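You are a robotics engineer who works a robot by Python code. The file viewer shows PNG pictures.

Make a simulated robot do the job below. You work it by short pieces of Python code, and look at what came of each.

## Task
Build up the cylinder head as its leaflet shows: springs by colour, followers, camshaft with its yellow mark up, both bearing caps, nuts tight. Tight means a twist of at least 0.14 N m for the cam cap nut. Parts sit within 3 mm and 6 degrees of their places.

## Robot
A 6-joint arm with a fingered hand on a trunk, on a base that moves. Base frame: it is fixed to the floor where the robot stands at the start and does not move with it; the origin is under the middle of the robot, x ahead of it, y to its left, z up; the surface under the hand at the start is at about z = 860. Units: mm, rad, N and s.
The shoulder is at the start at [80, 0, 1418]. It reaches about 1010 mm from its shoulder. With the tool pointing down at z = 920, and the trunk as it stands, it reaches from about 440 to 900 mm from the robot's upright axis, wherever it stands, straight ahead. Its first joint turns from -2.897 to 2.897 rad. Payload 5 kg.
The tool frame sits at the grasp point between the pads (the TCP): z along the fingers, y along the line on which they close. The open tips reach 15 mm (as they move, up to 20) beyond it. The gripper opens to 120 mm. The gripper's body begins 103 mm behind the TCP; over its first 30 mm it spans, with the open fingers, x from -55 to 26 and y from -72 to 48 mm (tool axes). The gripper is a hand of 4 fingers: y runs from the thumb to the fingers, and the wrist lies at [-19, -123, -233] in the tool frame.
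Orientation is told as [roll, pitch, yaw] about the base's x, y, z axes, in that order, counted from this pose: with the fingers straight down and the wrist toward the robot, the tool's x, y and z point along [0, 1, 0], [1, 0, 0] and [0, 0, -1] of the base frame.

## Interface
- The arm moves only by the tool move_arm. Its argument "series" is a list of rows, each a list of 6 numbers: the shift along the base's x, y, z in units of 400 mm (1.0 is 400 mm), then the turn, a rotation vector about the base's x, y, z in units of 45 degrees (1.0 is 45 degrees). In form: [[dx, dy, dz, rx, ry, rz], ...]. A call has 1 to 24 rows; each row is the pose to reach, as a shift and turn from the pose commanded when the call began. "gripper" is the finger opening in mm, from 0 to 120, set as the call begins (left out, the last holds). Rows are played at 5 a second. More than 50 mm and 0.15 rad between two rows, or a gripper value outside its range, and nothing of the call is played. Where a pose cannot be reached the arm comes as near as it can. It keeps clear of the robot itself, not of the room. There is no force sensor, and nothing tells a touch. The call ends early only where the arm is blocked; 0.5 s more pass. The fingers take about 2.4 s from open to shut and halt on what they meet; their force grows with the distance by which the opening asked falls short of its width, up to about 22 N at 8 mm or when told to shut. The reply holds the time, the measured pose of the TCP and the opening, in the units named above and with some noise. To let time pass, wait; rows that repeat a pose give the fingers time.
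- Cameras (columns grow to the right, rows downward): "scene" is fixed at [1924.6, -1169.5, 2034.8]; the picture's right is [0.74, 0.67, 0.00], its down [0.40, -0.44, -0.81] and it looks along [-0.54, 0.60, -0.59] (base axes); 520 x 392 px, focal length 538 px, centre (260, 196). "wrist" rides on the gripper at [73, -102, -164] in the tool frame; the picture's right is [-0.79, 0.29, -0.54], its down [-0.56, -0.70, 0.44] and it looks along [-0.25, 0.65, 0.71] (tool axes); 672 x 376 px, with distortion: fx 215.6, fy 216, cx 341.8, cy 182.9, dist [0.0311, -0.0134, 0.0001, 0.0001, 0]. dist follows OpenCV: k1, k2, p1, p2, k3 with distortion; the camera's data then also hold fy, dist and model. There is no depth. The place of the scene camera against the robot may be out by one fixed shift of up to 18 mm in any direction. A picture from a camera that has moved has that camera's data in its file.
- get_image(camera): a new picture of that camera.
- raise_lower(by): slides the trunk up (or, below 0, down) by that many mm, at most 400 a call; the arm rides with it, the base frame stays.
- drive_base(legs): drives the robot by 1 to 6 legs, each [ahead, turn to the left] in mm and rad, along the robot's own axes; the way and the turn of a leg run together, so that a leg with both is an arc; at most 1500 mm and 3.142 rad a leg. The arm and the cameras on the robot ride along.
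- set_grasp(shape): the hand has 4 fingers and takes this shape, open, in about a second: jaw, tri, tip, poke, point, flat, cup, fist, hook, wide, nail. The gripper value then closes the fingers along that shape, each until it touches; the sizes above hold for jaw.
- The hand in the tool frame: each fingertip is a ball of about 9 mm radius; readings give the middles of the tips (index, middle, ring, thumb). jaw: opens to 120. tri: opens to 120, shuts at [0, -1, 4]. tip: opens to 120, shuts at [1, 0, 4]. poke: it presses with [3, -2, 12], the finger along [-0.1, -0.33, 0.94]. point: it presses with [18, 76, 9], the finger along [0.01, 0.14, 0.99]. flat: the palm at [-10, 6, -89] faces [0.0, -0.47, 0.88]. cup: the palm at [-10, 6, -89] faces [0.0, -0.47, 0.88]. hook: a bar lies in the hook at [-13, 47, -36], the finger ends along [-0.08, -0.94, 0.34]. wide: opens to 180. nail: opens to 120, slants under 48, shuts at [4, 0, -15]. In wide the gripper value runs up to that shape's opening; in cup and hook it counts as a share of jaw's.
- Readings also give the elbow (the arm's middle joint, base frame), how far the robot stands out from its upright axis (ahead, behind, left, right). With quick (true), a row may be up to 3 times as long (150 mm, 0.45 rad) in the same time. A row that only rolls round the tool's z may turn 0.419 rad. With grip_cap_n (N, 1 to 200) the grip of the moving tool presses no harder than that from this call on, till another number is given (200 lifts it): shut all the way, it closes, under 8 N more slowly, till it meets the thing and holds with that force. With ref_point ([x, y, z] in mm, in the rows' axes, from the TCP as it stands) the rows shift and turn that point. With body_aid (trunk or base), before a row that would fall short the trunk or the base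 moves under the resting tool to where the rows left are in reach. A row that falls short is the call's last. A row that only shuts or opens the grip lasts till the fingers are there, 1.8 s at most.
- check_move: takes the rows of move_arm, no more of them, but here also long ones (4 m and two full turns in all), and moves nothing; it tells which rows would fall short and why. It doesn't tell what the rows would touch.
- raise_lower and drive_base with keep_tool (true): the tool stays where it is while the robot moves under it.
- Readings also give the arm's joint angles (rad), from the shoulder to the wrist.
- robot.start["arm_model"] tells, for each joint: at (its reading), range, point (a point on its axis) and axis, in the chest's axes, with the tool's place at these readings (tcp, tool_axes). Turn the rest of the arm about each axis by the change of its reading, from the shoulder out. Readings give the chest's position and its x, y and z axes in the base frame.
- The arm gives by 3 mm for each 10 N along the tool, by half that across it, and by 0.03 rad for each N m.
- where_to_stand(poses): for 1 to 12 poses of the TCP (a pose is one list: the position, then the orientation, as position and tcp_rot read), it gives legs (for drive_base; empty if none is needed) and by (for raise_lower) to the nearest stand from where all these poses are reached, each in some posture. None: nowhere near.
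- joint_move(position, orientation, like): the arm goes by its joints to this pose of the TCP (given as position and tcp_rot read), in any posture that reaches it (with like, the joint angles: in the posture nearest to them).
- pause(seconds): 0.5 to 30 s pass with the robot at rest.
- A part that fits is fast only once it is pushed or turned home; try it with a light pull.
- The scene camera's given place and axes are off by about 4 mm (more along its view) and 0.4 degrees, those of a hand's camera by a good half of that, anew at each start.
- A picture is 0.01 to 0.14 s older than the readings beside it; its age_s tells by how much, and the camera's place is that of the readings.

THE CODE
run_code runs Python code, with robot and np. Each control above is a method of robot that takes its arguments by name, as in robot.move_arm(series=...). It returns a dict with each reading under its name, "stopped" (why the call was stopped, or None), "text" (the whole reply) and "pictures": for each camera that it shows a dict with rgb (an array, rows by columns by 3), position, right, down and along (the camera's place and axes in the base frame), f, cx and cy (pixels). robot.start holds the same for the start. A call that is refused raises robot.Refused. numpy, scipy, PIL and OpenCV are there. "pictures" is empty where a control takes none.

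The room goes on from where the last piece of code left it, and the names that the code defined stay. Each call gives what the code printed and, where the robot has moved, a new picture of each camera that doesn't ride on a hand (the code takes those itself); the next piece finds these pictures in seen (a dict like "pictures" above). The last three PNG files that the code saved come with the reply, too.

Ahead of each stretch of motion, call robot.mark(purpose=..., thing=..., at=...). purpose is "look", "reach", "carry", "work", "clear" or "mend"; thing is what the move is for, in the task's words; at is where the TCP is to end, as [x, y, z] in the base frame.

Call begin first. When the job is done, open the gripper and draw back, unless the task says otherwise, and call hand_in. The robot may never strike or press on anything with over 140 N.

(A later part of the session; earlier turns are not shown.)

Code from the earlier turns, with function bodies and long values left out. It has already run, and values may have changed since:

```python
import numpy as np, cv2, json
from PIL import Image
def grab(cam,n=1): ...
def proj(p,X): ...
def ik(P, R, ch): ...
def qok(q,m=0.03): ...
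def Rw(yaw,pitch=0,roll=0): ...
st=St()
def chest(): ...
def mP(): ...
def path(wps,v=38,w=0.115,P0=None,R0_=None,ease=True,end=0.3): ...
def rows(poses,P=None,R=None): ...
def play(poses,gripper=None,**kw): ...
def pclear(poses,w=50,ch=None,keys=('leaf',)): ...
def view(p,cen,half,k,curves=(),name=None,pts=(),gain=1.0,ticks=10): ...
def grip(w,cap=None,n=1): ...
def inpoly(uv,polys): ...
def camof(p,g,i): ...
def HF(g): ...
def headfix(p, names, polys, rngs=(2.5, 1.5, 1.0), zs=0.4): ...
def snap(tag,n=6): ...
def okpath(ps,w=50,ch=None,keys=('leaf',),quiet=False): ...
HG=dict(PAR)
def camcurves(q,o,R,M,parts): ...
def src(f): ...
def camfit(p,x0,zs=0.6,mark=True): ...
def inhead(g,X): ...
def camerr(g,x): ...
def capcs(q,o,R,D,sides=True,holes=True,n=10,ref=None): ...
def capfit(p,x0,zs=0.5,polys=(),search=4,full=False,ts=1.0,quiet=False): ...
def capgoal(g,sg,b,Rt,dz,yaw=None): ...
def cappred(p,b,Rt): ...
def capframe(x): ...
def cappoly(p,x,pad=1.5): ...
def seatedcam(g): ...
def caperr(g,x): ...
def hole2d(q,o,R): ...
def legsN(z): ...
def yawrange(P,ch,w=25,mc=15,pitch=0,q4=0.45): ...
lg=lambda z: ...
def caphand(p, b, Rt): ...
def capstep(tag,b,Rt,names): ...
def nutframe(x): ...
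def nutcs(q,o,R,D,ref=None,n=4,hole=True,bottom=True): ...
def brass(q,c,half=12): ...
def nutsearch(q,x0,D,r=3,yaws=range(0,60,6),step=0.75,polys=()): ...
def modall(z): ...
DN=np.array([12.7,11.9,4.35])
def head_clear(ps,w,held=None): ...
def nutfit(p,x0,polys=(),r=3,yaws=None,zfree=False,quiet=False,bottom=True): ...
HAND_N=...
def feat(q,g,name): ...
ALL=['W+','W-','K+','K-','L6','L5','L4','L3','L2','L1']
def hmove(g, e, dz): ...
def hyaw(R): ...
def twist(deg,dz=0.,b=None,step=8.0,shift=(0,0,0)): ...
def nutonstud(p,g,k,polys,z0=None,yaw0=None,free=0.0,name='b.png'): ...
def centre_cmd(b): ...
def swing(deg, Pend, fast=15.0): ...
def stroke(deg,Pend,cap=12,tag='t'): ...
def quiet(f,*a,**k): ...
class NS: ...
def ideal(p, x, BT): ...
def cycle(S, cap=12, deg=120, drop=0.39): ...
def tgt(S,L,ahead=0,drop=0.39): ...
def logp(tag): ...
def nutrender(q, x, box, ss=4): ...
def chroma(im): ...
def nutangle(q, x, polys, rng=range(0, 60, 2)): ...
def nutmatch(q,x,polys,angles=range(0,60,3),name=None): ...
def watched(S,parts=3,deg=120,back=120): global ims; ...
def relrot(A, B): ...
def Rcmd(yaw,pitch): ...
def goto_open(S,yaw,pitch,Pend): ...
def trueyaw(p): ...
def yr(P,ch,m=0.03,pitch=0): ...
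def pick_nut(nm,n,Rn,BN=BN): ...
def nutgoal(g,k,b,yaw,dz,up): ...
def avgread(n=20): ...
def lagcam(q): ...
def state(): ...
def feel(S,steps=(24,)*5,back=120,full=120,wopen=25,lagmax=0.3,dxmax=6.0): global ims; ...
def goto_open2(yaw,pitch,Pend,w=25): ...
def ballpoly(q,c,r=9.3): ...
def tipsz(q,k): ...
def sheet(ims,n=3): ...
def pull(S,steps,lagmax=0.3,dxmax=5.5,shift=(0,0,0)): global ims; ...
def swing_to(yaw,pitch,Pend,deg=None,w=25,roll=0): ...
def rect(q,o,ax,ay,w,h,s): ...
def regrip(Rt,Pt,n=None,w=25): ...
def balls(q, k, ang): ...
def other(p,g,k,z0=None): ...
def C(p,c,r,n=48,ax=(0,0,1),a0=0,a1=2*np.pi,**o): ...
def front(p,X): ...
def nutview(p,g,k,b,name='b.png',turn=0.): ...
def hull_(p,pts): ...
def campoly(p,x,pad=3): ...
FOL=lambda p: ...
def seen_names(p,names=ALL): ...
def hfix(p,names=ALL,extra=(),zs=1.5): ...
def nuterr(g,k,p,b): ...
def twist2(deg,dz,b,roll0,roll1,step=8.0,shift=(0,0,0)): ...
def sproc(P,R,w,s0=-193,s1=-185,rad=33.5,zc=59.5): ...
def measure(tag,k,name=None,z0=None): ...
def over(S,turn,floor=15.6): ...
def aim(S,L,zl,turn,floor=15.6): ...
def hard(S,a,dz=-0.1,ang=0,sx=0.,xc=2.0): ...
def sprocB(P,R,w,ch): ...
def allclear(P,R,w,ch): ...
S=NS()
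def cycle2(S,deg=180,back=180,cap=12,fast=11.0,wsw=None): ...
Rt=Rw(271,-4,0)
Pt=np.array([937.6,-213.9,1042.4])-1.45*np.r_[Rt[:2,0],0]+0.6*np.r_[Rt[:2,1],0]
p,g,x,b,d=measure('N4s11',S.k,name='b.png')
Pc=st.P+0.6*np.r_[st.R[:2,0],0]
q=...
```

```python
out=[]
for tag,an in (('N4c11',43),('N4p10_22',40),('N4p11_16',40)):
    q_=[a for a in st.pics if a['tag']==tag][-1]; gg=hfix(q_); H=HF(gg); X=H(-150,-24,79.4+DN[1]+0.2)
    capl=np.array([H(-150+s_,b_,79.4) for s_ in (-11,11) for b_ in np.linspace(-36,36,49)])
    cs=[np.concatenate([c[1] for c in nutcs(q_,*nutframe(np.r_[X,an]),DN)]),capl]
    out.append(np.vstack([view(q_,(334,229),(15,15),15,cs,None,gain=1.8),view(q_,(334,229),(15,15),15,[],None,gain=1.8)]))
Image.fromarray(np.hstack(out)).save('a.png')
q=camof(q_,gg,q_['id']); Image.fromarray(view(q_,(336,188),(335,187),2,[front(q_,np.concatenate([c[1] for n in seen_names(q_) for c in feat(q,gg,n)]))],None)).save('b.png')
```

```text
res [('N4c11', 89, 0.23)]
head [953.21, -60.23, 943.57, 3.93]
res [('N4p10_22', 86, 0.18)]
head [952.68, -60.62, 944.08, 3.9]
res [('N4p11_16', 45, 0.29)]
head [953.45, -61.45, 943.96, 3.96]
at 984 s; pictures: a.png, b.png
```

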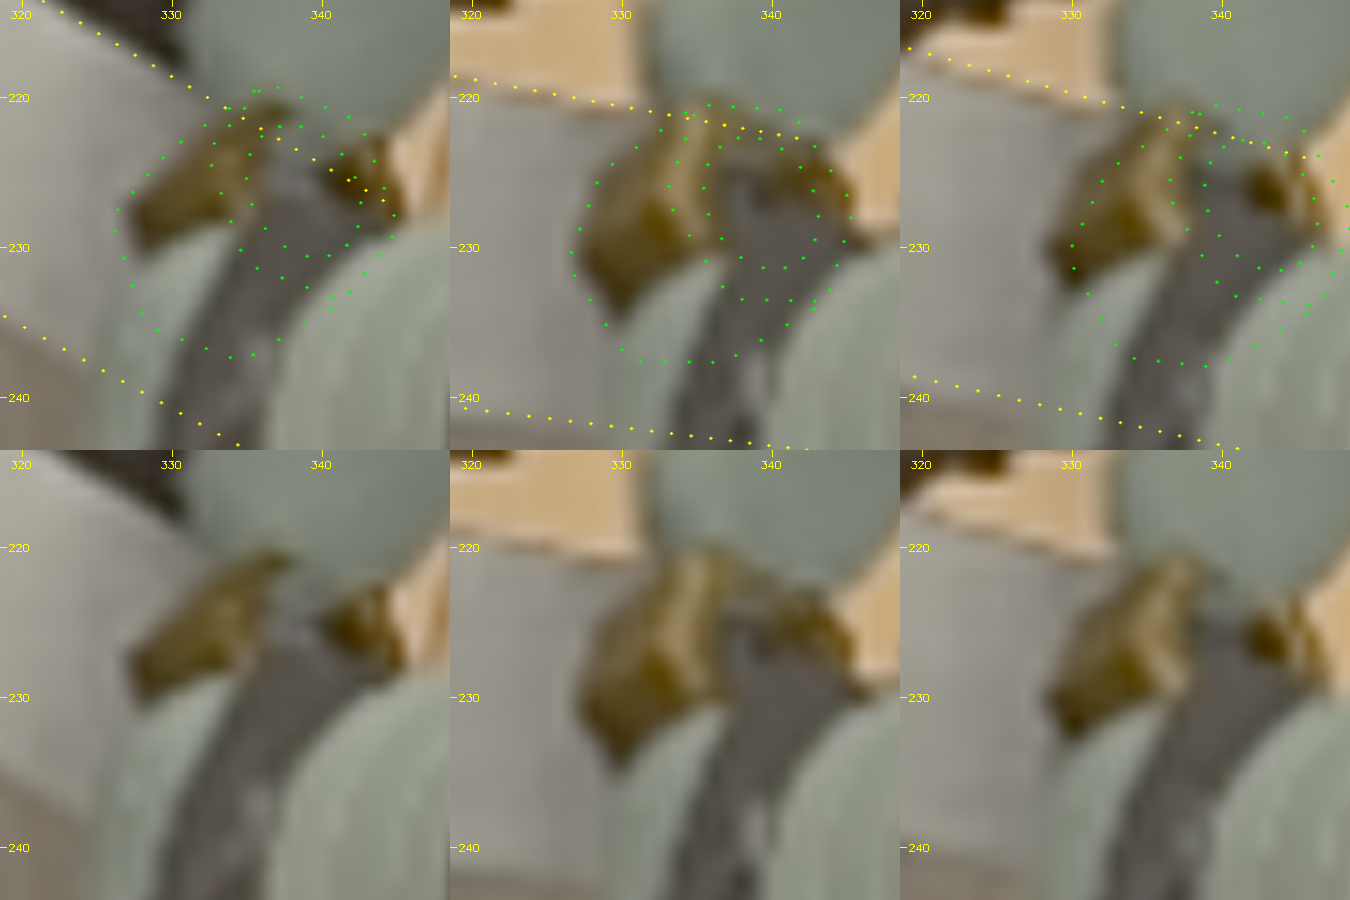

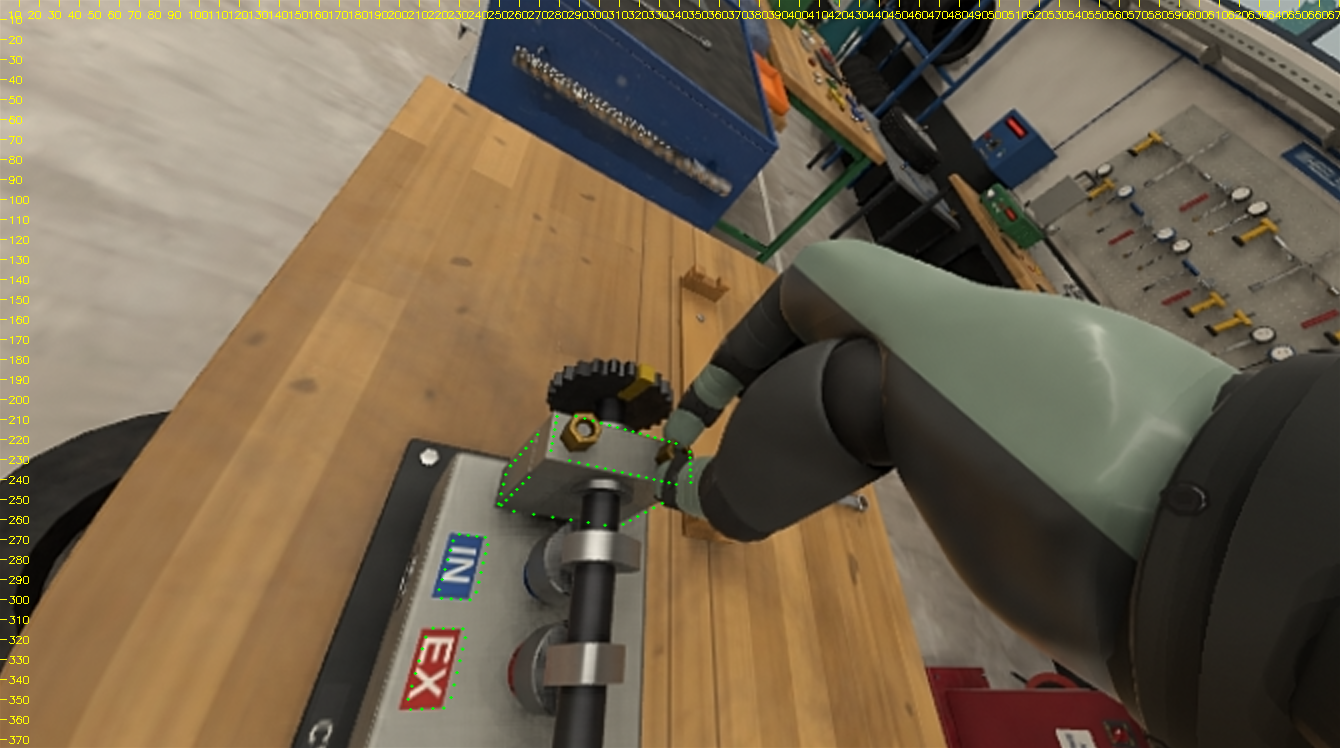

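```python
def hfix(p,names=ALL,extra=(),zs=1.5): return headfix(p,seen_names(p,names),campoly(p,seatedcam(HG),pad=1)[3:]+[HAND_N]+FOL(p)+list(extra),rngs=(5,4,3,2,1.5,1.0),zs=zs)
q_=st.pics[-1]; hfix(q_); print(balls(q_,S.k,39))
q=hard(S,6,0.0,38,sx=0.0,xc=1.0)
```

```text
res [('N4p11_16', 76, 0.18)]
head [956.0, -61.16, 943.89, 3.88]
[(266.0, 11.5, 'u', 2.6, 'z', 10.6), (90.8, 14.5, 'u', 2.1, 'z', 9.2)]
N4p11_22 tips [ 5.5 11.4  4.6] [ -2.2 -13.7   2.7] w 6.8 yaw 249.08 yaw err 0.08 err [ 1.4  2.2 -3.2]
     [(267.9, 12.2, 'u', 2.1, 'z', 10.1), (84.7, 14.2, 'u', 3.3, 'z', 10.2)] dx 7.7 nut axis in tool [ 1.6 -0.2]
at 985 s; pictures: scene, a.png
```

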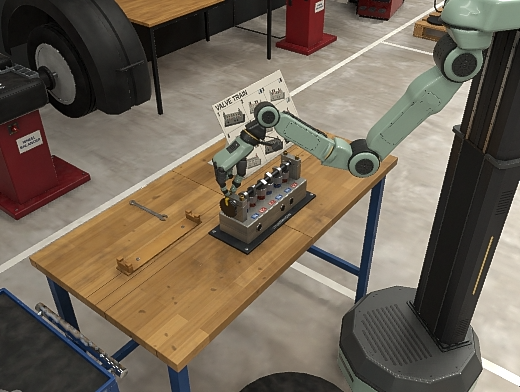

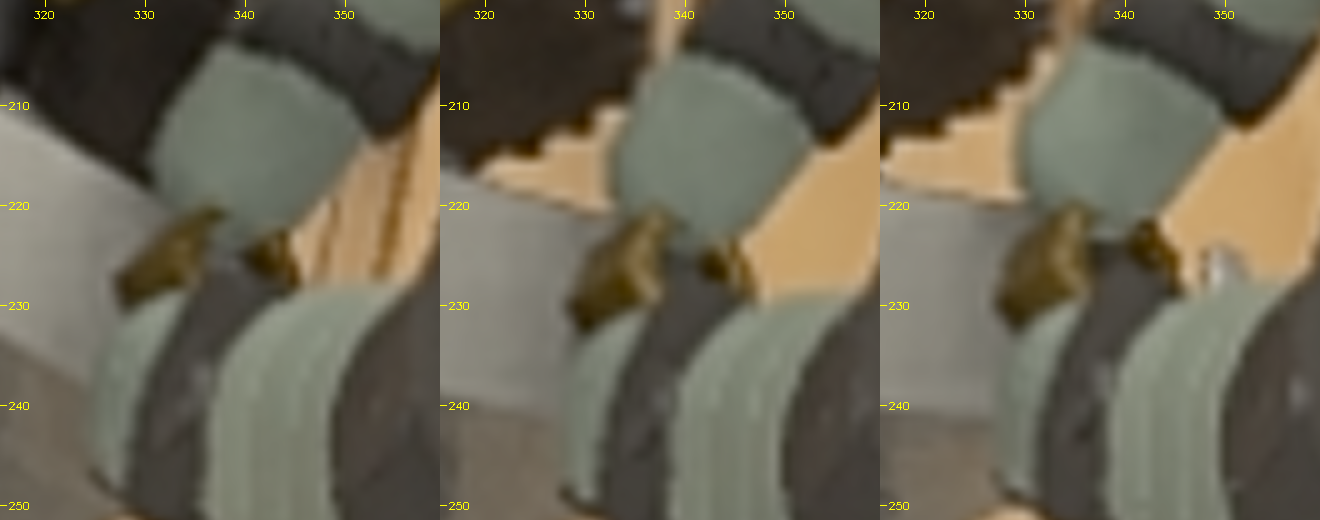

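```python
q=hard(S,4,0.0,39,sx=-0.6,xc=1.5)
```

```text
N4p11_26 tips [ 2.  11.   3.8] [  0.5 -14.8   3.5] w 8.0 yaw 245.52 yaw err 0.52 err [ 5.4  0.4 -3.6]
     [(262.8, 11.8, 'u', 3.3, 'z', 10.9), (57.6, 14.7, 'u', -4.7, 'z', 9.5)] dx 1.5 nut axis in tool [-1.5 -0.4]
at 986 s; pictures: scene, a.png
```

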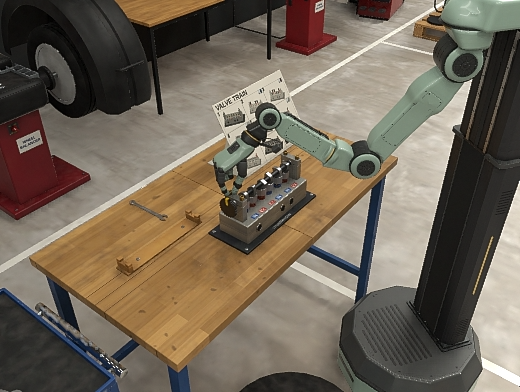

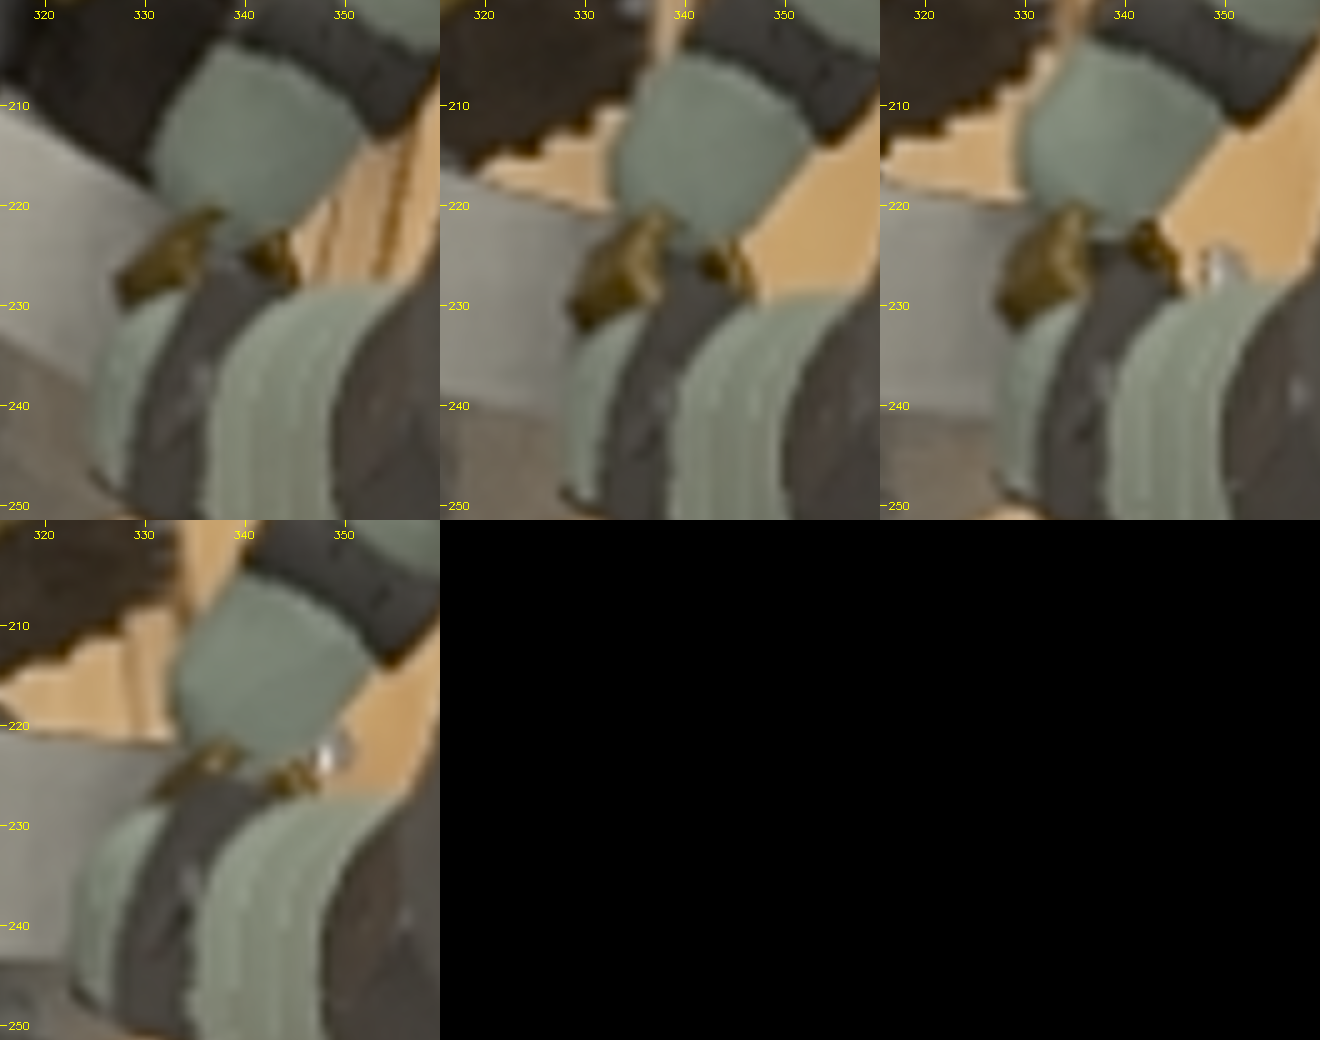

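```python
A=st.pics[-1]; grip(23); print(state(), mP()-st.P); p,g,x,b,d=measure('N4o11',S.k,name='b.png'); print(relrot(A,p)[:2])
out=[view(a,(336,227),(14,13),14,[],None,gain=1.7) for tag in ('N4o9','N4o10','N4o11') for a in st.pics if a['tag']==tag]; Image.fromarray(np.hstack(out)).save('a.png')
```

```text
(np.float64(-0.2791083803216168), np.float64(1.0), np.float64(41.5)) [ 2.38  1.62 -4.  ]
  N4o11: gap 0.11 angle 38.7 tool [ 0.79 -0.37  1.58] in hand -26.0 TCP over cap 13.6 (cmd z 1042.3) tips y 20.0 -21.5
(array([-2.35,  0.16, -0.06]), array([-0.35, -0.13, -0.81]))
at 988 s; pictures: scene, b.png, a.png
```

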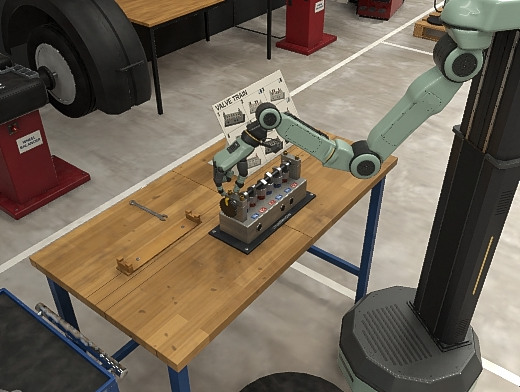

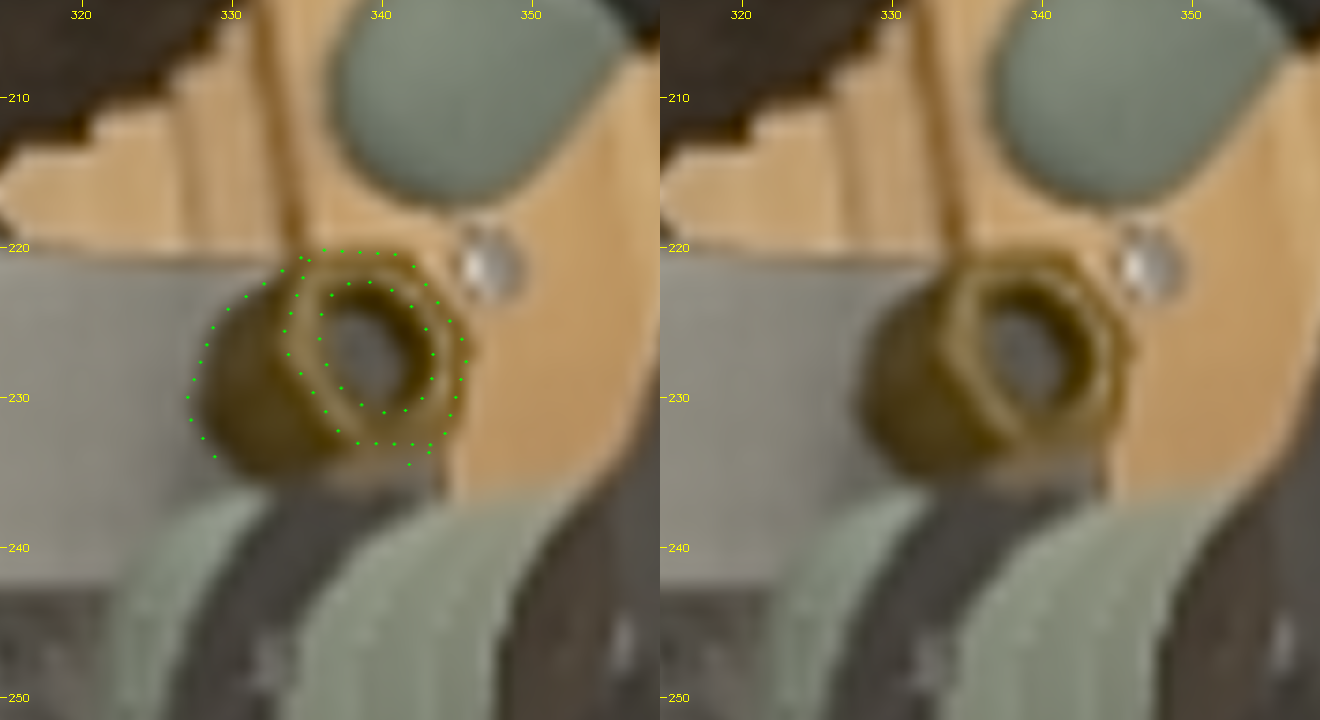

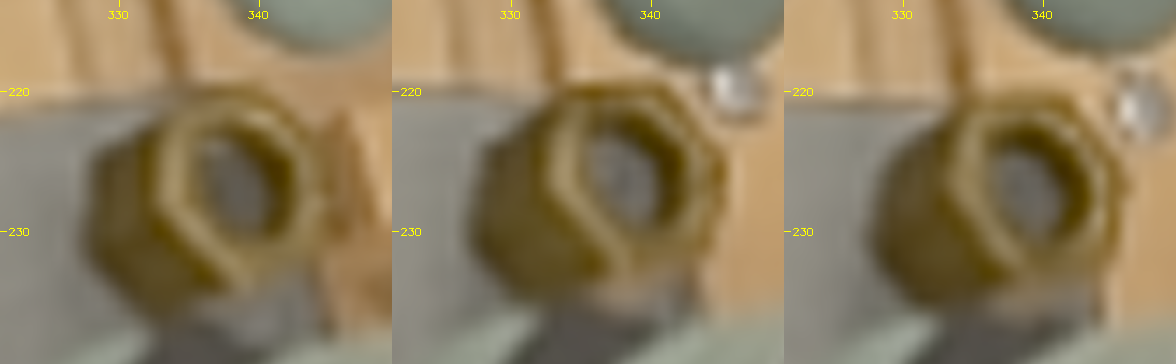

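```python
print(st.P, hyaw(st.R) if callable(hyaw) else None)
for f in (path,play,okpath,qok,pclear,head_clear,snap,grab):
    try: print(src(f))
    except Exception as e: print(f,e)
print(st.last['text'])
```

```text
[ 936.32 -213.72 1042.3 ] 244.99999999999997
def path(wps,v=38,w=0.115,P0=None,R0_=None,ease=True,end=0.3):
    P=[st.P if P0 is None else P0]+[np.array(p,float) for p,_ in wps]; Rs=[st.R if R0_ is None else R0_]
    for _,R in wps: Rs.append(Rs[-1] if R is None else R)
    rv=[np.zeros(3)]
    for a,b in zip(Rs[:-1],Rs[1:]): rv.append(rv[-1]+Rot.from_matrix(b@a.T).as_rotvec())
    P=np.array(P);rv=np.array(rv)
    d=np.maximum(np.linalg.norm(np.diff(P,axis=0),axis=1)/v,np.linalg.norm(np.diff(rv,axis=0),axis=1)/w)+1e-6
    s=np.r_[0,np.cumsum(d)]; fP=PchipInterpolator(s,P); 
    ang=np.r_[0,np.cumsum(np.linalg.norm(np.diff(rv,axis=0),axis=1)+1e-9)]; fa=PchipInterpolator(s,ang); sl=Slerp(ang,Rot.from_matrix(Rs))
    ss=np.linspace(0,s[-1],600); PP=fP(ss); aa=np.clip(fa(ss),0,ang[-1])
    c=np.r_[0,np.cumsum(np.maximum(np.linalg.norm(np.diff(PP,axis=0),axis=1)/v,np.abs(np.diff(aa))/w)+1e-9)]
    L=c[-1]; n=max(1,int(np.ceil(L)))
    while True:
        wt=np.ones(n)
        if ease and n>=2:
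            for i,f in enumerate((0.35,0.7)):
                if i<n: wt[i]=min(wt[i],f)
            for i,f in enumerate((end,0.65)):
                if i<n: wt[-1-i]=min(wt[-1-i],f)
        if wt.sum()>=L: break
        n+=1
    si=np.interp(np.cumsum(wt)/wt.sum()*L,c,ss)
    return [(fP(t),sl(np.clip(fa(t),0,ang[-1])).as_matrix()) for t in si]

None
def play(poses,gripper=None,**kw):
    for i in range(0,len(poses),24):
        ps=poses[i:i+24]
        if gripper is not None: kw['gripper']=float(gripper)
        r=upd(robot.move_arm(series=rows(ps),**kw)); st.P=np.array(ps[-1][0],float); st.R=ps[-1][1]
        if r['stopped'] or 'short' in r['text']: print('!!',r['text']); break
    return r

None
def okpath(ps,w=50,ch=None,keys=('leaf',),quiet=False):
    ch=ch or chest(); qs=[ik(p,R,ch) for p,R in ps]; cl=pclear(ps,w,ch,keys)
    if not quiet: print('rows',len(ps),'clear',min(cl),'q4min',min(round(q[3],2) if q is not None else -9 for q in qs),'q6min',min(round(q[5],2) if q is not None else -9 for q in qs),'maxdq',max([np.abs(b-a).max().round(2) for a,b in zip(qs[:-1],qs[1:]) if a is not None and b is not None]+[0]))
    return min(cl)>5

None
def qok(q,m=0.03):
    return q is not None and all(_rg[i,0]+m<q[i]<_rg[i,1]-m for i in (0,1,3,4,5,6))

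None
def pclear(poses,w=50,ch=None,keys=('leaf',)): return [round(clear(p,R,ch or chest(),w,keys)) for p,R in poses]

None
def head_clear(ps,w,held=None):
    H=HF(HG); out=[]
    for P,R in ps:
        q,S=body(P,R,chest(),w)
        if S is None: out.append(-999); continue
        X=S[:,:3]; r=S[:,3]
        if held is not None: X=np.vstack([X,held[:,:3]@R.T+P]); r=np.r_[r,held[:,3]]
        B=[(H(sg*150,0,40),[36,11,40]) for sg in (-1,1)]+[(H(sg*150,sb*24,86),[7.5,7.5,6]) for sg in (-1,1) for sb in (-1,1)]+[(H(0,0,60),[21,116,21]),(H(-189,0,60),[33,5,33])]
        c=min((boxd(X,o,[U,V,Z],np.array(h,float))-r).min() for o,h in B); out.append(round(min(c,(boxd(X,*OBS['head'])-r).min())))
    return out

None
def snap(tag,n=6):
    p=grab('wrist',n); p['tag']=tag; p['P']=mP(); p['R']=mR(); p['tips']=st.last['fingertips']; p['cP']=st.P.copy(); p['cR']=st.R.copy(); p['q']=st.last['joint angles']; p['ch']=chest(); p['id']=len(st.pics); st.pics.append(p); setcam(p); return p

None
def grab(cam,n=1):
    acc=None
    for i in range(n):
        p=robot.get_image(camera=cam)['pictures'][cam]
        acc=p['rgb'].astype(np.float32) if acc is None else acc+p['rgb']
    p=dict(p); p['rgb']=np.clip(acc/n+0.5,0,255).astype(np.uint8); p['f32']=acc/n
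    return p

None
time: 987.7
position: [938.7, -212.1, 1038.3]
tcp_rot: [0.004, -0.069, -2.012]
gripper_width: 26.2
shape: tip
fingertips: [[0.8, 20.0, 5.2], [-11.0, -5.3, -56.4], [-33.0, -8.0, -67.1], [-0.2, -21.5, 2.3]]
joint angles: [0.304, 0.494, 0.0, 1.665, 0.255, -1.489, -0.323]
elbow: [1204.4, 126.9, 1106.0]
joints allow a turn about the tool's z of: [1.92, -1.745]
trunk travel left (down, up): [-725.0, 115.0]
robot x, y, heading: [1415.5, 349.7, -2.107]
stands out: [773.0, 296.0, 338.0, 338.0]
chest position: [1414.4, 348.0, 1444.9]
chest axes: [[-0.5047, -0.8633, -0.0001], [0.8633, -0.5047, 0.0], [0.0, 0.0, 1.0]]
at 988 s; pictures: none, as the robot has not moved
```

```python
P0=st.P.copy()
a=path([(P0+[0,0,55],None)],v=30)
b=path([(P0+[30,45,110],None),(np.array([1050,-20,1200.]),Rw(240,0,0))],v=42,P0=a[-1][0],R0_=a[-1][1])
okpath(a,26); okpath(b,120)
print(head_clear(a,26),head_clear(b,120))
print([np.round(ik(p,R,chest()),2) for p,R in (a[-1],b[len(b)//2],b[-1])])
print(robot.check_move(series=rows(a+b))['text'])
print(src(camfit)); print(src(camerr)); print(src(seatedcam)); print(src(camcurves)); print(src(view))
```

```text
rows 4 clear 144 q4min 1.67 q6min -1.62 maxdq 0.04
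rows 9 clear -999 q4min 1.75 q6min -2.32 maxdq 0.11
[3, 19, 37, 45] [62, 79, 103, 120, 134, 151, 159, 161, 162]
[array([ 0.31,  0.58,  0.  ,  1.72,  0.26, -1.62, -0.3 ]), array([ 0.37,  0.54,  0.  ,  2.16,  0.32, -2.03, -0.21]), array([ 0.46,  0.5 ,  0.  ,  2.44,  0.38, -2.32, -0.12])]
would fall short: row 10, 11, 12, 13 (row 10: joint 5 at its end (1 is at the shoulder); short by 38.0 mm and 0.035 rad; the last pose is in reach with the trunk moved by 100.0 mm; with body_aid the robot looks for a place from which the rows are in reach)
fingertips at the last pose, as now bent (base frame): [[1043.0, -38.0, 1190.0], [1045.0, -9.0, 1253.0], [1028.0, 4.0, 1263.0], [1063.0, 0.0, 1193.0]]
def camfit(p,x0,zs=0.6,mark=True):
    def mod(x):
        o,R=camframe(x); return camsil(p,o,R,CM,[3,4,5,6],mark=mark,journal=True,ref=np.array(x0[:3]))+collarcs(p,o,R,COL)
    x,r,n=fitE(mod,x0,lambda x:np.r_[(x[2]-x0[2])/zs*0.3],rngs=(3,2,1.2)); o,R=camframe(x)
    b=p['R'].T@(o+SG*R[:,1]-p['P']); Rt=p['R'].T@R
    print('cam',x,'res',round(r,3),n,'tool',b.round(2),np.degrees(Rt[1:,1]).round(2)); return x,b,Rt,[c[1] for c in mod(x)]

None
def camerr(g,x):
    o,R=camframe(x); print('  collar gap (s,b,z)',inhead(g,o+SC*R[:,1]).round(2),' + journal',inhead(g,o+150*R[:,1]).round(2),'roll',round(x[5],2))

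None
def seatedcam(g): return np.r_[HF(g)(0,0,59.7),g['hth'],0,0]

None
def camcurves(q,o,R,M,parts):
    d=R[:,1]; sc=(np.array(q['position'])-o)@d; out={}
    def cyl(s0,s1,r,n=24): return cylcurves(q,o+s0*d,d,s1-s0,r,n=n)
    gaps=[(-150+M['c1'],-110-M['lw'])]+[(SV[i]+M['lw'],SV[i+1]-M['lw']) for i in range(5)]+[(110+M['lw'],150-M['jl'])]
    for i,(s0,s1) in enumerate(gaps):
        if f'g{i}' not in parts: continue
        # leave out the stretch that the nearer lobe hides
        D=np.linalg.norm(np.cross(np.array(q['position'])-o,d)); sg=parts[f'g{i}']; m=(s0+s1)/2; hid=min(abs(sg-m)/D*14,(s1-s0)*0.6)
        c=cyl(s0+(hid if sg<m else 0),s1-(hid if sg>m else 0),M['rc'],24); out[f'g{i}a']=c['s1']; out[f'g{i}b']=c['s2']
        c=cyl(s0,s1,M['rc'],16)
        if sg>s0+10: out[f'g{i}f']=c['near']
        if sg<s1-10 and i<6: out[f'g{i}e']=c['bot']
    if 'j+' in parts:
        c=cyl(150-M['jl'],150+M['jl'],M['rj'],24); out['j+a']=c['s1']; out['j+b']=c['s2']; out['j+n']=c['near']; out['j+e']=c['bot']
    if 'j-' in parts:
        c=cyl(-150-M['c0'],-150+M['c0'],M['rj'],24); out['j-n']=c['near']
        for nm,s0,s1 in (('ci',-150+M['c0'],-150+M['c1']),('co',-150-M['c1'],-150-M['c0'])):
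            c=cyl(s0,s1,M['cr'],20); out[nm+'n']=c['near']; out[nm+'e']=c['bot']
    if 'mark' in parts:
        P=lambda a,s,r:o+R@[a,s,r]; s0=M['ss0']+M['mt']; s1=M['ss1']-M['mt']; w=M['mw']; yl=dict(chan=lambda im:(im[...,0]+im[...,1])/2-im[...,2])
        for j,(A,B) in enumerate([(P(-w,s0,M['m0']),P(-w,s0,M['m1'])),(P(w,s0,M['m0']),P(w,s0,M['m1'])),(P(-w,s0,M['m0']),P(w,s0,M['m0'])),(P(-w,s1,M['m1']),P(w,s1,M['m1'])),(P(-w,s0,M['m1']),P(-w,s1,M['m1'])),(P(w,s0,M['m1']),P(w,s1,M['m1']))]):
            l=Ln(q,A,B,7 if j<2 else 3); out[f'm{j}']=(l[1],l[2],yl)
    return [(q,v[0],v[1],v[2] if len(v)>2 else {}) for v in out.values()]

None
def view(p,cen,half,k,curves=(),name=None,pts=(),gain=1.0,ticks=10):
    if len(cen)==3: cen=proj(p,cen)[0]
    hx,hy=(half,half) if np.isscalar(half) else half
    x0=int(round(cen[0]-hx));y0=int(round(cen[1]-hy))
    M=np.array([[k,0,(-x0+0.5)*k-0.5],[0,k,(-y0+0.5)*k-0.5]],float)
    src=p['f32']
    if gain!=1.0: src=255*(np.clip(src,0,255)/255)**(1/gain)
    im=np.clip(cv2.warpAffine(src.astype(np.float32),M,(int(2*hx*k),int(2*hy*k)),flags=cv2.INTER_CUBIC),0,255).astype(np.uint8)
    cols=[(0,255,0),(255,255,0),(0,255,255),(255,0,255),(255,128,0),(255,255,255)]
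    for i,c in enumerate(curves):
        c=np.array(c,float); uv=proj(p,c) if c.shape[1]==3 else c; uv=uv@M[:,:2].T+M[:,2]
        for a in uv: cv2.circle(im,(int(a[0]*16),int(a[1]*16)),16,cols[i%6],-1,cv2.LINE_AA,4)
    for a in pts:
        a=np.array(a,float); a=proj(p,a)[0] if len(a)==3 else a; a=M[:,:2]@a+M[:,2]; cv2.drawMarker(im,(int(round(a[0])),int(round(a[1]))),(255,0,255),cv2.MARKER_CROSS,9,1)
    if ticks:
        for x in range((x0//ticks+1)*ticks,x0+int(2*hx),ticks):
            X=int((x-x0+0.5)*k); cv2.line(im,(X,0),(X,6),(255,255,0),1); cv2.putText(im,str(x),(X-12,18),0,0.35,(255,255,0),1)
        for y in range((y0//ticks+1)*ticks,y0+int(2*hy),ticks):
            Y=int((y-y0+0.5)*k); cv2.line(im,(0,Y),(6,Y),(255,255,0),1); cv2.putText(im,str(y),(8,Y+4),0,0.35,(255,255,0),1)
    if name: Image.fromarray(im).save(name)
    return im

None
at 988 s; pictures: scene
```

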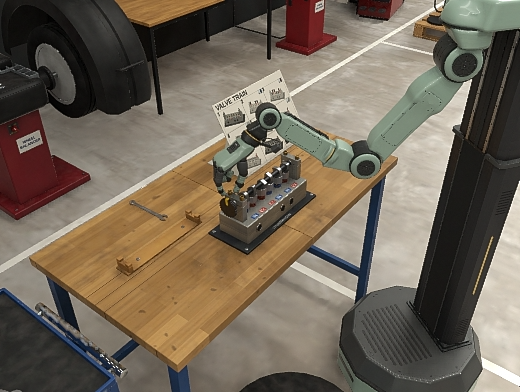

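```python
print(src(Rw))
for Pe in ([1000,-110,1150.],[1010,-90,1170.],[990,-130,1160.]):
  for pit in (-30,-20,20,30):
    b=path([(P0+[15,22,90],None),(np.array(Pe),Rw(243,pit,0))],v=42,P0=a[-1][0],R0_=a[-1][1])
    q=ik(b[-1][0],b[-1][1],chest())
    print(Pe,pit,None if q is None else q.round(2),min(head_clear(b,120)),min(pclear(b,120)))
```

```text
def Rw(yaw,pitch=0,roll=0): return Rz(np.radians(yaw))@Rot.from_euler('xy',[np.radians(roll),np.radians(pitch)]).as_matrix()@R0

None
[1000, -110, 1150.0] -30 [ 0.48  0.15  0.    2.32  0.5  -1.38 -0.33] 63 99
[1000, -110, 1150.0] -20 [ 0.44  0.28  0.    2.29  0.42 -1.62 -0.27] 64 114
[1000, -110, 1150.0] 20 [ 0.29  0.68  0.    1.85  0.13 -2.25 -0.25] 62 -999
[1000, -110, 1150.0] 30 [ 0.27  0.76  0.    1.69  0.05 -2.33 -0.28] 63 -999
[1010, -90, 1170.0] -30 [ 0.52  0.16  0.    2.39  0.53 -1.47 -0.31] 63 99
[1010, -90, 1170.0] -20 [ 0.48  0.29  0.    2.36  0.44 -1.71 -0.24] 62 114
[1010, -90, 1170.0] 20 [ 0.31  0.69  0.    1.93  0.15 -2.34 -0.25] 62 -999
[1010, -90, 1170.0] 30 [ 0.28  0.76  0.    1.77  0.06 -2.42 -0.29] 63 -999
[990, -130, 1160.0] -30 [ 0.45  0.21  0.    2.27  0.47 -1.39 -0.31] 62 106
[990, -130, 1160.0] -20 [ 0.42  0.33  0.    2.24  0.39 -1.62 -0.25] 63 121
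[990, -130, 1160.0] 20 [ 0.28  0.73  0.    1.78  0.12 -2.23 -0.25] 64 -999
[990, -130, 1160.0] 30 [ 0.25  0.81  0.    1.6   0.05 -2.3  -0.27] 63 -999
at 988 s; pictures: none, as the robot has not moved
```

```python
Pe=np.array([1000,-110,1160.])
b=path([(P0+[15,22,90],None),(Pe,Rw(243,-16,0))],v=42,P0=a[-1][0],R0_=a[-1][1])
ok=okpath(b,120); print(head_clear(b,120)); t=robot.check_move(series=rows(a+b))['text']; print(t)
if ok and 'would fall short' not in t:
    robot.mark(purpose='clear',thing='cam cap nut',at=[float(v) for v in Pe])
    r=play(a)
    if not r['stopped']:
        r=play(b,gripper=100)
    print(r['text'])
    pf=snap('final',8)
    Image.fromarray(cv2.resize(pf['rgb'],None,fx=2,fy=2,interpolation=cv2.INTER_CUBIC)).save('fin_w.png')
    sf=grab('scene',10)
    view(sf,np.array([900,-100,950.]),(130,95),5,name='fin_s.png',ticks=0)
```

```text
rows 6 clear 122 q4min 1.75 q6min -1.8 maxdq 0.17
[63, 81, 100, 110, 113, 114]
every row is in reach
fingertips at the last pose, as now bent (base frame): [[993.0, -129.0, 1156.0], [1002.0, -86.0, 1209.0], [985.0, -71.0, 1218.0], [1012.0, -91.0, 1147.0]]
time: 990.6
position: [1002.3, -109.7, 1154.4]
tcp_rot: [0.0, -0.278, -2.044]
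gripper_width: 100.6
shape: tip
fingertips: [[-0.5, 58.9, 5.5], [-10.8, -4.7, -56.2], [-33.1, -7.8, -64.6], [0.2, -60.8, 3.7]]
joint angles: [0.424, 0.326, 0.0, 2.278, 0.382, -1.728, -0.241]
elbow: [1236.6, 181.2, 1072.9]
joints allow a turn about the tool's z of: [1.222, -0.873]
trunk travel left (down, up): [-725.0, 115.0]
robot x, y, heading: [1415.5, 349.7, -2.107]
stands out: [672.0, 296.0, 338.0, 338.0]
chest position: [1414.3, 348.1, 1444.9]
chest axes: [[-0.5045, -0.8634, 0.0], [0.8634, -0.5045, 0.0001], [-0.0001, 0.0001, 1.0]]
at 991 s; pictures: scene, fin_w.png, fin_s.png
```

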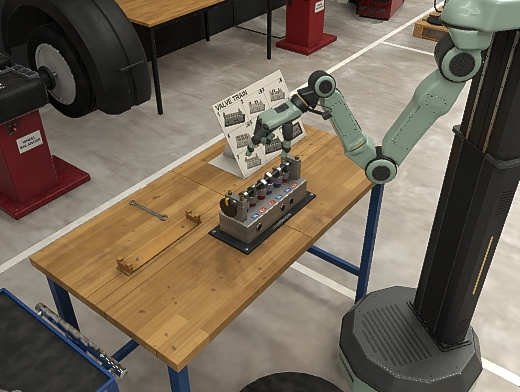

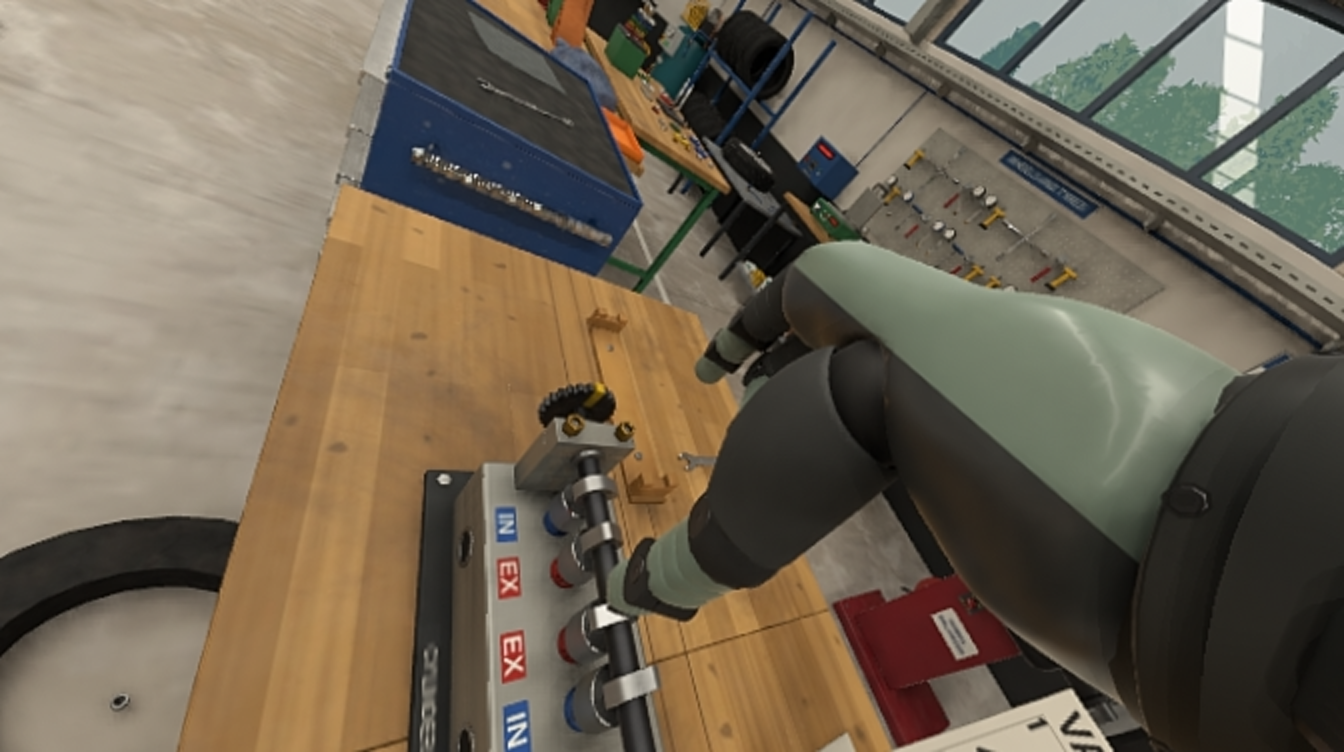

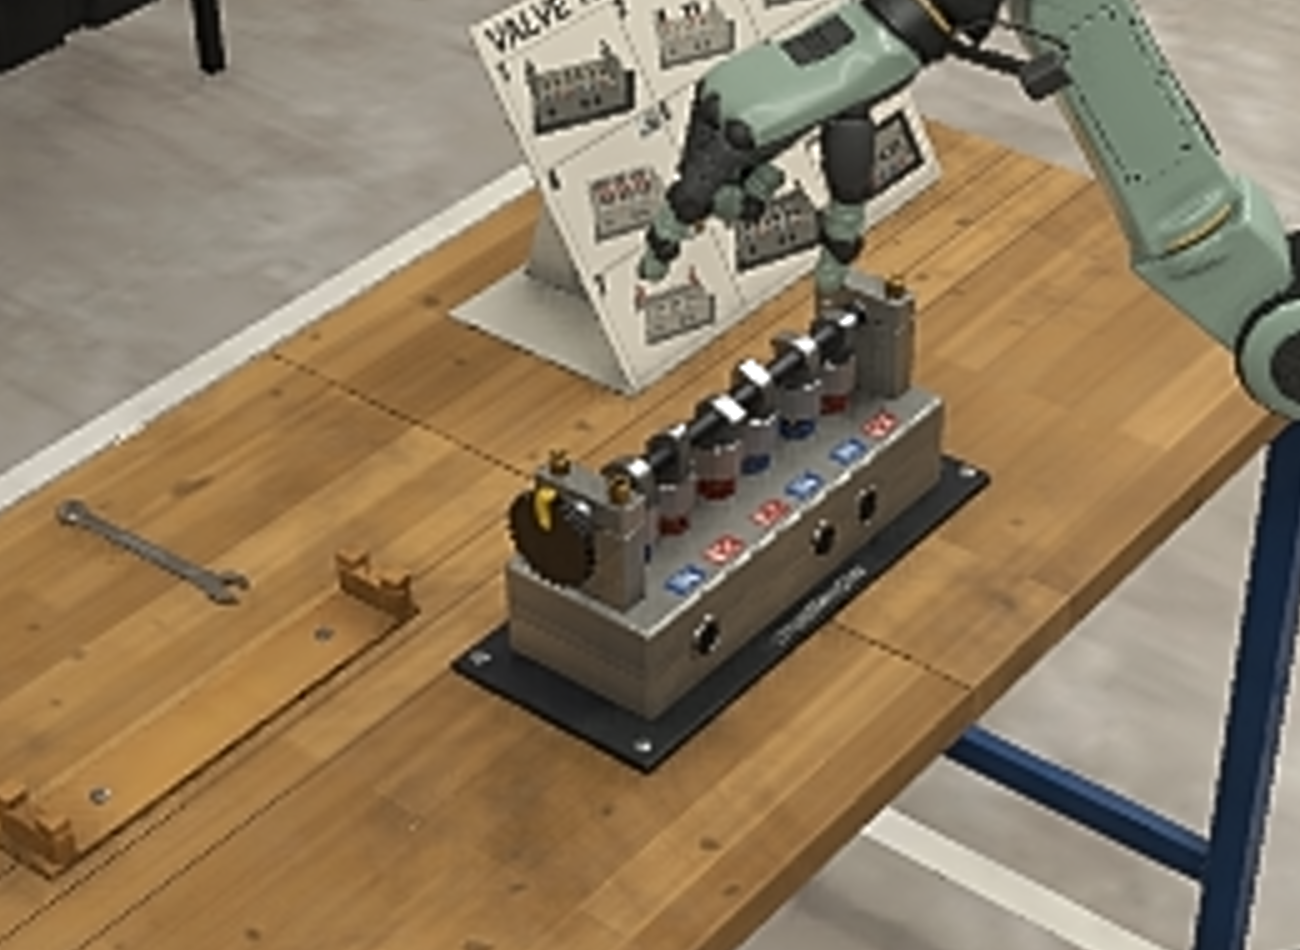

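```python
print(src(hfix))
try:
    g=hfix(pf)
    print(type(g), g if not isinstance(g,dict) else {k:np.round(v,2) for k,v in g.items() if np.size(v)<4})
except Exception as e:
    print('hfix',e); g=HG
H=HF(HG)
view(pf,H(-170,0,80),(42,32),14,name='fin_w2.png',gain=1.3,ticks=0)
s0=robot.start['pictures']['scene']
A=cv2.resize(s0['rgb'][60:330,20:400],None,fx=2,fy=2,interpolation=cv2.INTER_CUBIC); B=cv2.resize(sf['rgb'][60:330,20:400],None,fx=2,fy=2,interpolation=cv2.INTER_CUBIC)
Image.fromarray(np.hstack([A,B])).save('cmp.png')
```

```text
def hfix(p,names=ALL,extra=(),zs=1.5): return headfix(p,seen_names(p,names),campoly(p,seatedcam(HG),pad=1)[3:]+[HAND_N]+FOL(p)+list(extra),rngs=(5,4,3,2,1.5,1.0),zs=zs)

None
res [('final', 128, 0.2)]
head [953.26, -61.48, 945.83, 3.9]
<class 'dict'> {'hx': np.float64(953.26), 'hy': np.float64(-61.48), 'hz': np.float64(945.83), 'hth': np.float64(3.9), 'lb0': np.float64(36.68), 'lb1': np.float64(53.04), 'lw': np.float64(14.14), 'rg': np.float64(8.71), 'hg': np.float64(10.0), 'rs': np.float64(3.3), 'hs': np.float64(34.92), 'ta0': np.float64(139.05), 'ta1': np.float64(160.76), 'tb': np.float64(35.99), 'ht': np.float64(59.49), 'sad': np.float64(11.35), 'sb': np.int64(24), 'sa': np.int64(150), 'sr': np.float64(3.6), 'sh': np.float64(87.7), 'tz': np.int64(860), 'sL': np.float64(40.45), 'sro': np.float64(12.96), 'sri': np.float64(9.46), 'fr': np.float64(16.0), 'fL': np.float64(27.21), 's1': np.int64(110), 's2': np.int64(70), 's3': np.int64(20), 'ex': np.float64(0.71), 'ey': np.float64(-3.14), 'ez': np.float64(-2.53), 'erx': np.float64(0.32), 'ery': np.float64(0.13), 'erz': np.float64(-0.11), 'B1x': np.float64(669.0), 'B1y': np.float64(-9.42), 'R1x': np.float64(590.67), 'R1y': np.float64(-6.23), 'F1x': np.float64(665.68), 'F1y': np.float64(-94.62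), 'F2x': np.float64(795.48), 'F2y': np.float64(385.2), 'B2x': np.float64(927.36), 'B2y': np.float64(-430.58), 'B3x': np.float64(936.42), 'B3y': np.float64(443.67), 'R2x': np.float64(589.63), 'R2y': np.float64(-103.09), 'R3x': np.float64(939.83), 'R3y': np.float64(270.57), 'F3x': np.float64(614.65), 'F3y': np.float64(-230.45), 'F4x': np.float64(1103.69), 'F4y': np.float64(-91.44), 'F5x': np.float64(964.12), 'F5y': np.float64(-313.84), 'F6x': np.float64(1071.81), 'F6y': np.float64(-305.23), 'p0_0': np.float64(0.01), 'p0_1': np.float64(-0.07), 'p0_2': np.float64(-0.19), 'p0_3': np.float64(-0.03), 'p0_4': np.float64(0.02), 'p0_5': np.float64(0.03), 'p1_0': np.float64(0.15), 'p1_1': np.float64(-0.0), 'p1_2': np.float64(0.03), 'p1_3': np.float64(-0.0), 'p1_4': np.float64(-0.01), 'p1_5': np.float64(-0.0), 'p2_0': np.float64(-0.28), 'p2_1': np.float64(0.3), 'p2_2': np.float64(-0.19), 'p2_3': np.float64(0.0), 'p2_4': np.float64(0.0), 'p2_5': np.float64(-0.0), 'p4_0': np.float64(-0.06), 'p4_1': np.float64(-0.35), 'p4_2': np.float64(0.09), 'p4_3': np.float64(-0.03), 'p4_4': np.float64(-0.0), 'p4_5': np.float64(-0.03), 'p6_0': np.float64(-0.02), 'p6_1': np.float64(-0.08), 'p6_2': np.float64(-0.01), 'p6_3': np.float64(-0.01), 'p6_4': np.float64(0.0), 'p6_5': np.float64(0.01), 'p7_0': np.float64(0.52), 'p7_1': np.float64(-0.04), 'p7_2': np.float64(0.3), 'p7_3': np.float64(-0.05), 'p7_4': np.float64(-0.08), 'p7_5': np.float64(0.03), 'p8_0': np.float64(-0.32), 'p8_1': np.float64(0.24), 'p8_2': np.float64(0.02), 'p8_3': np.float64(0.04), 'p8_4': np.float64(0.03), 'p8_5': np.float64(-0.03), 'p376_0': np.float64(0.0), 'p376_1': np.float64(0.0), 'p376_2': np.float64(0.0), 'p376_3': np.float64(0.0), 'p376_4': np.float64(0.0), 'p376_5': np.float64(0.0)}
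at 991 s; pictures: fin_w2.png, cmp.png
```

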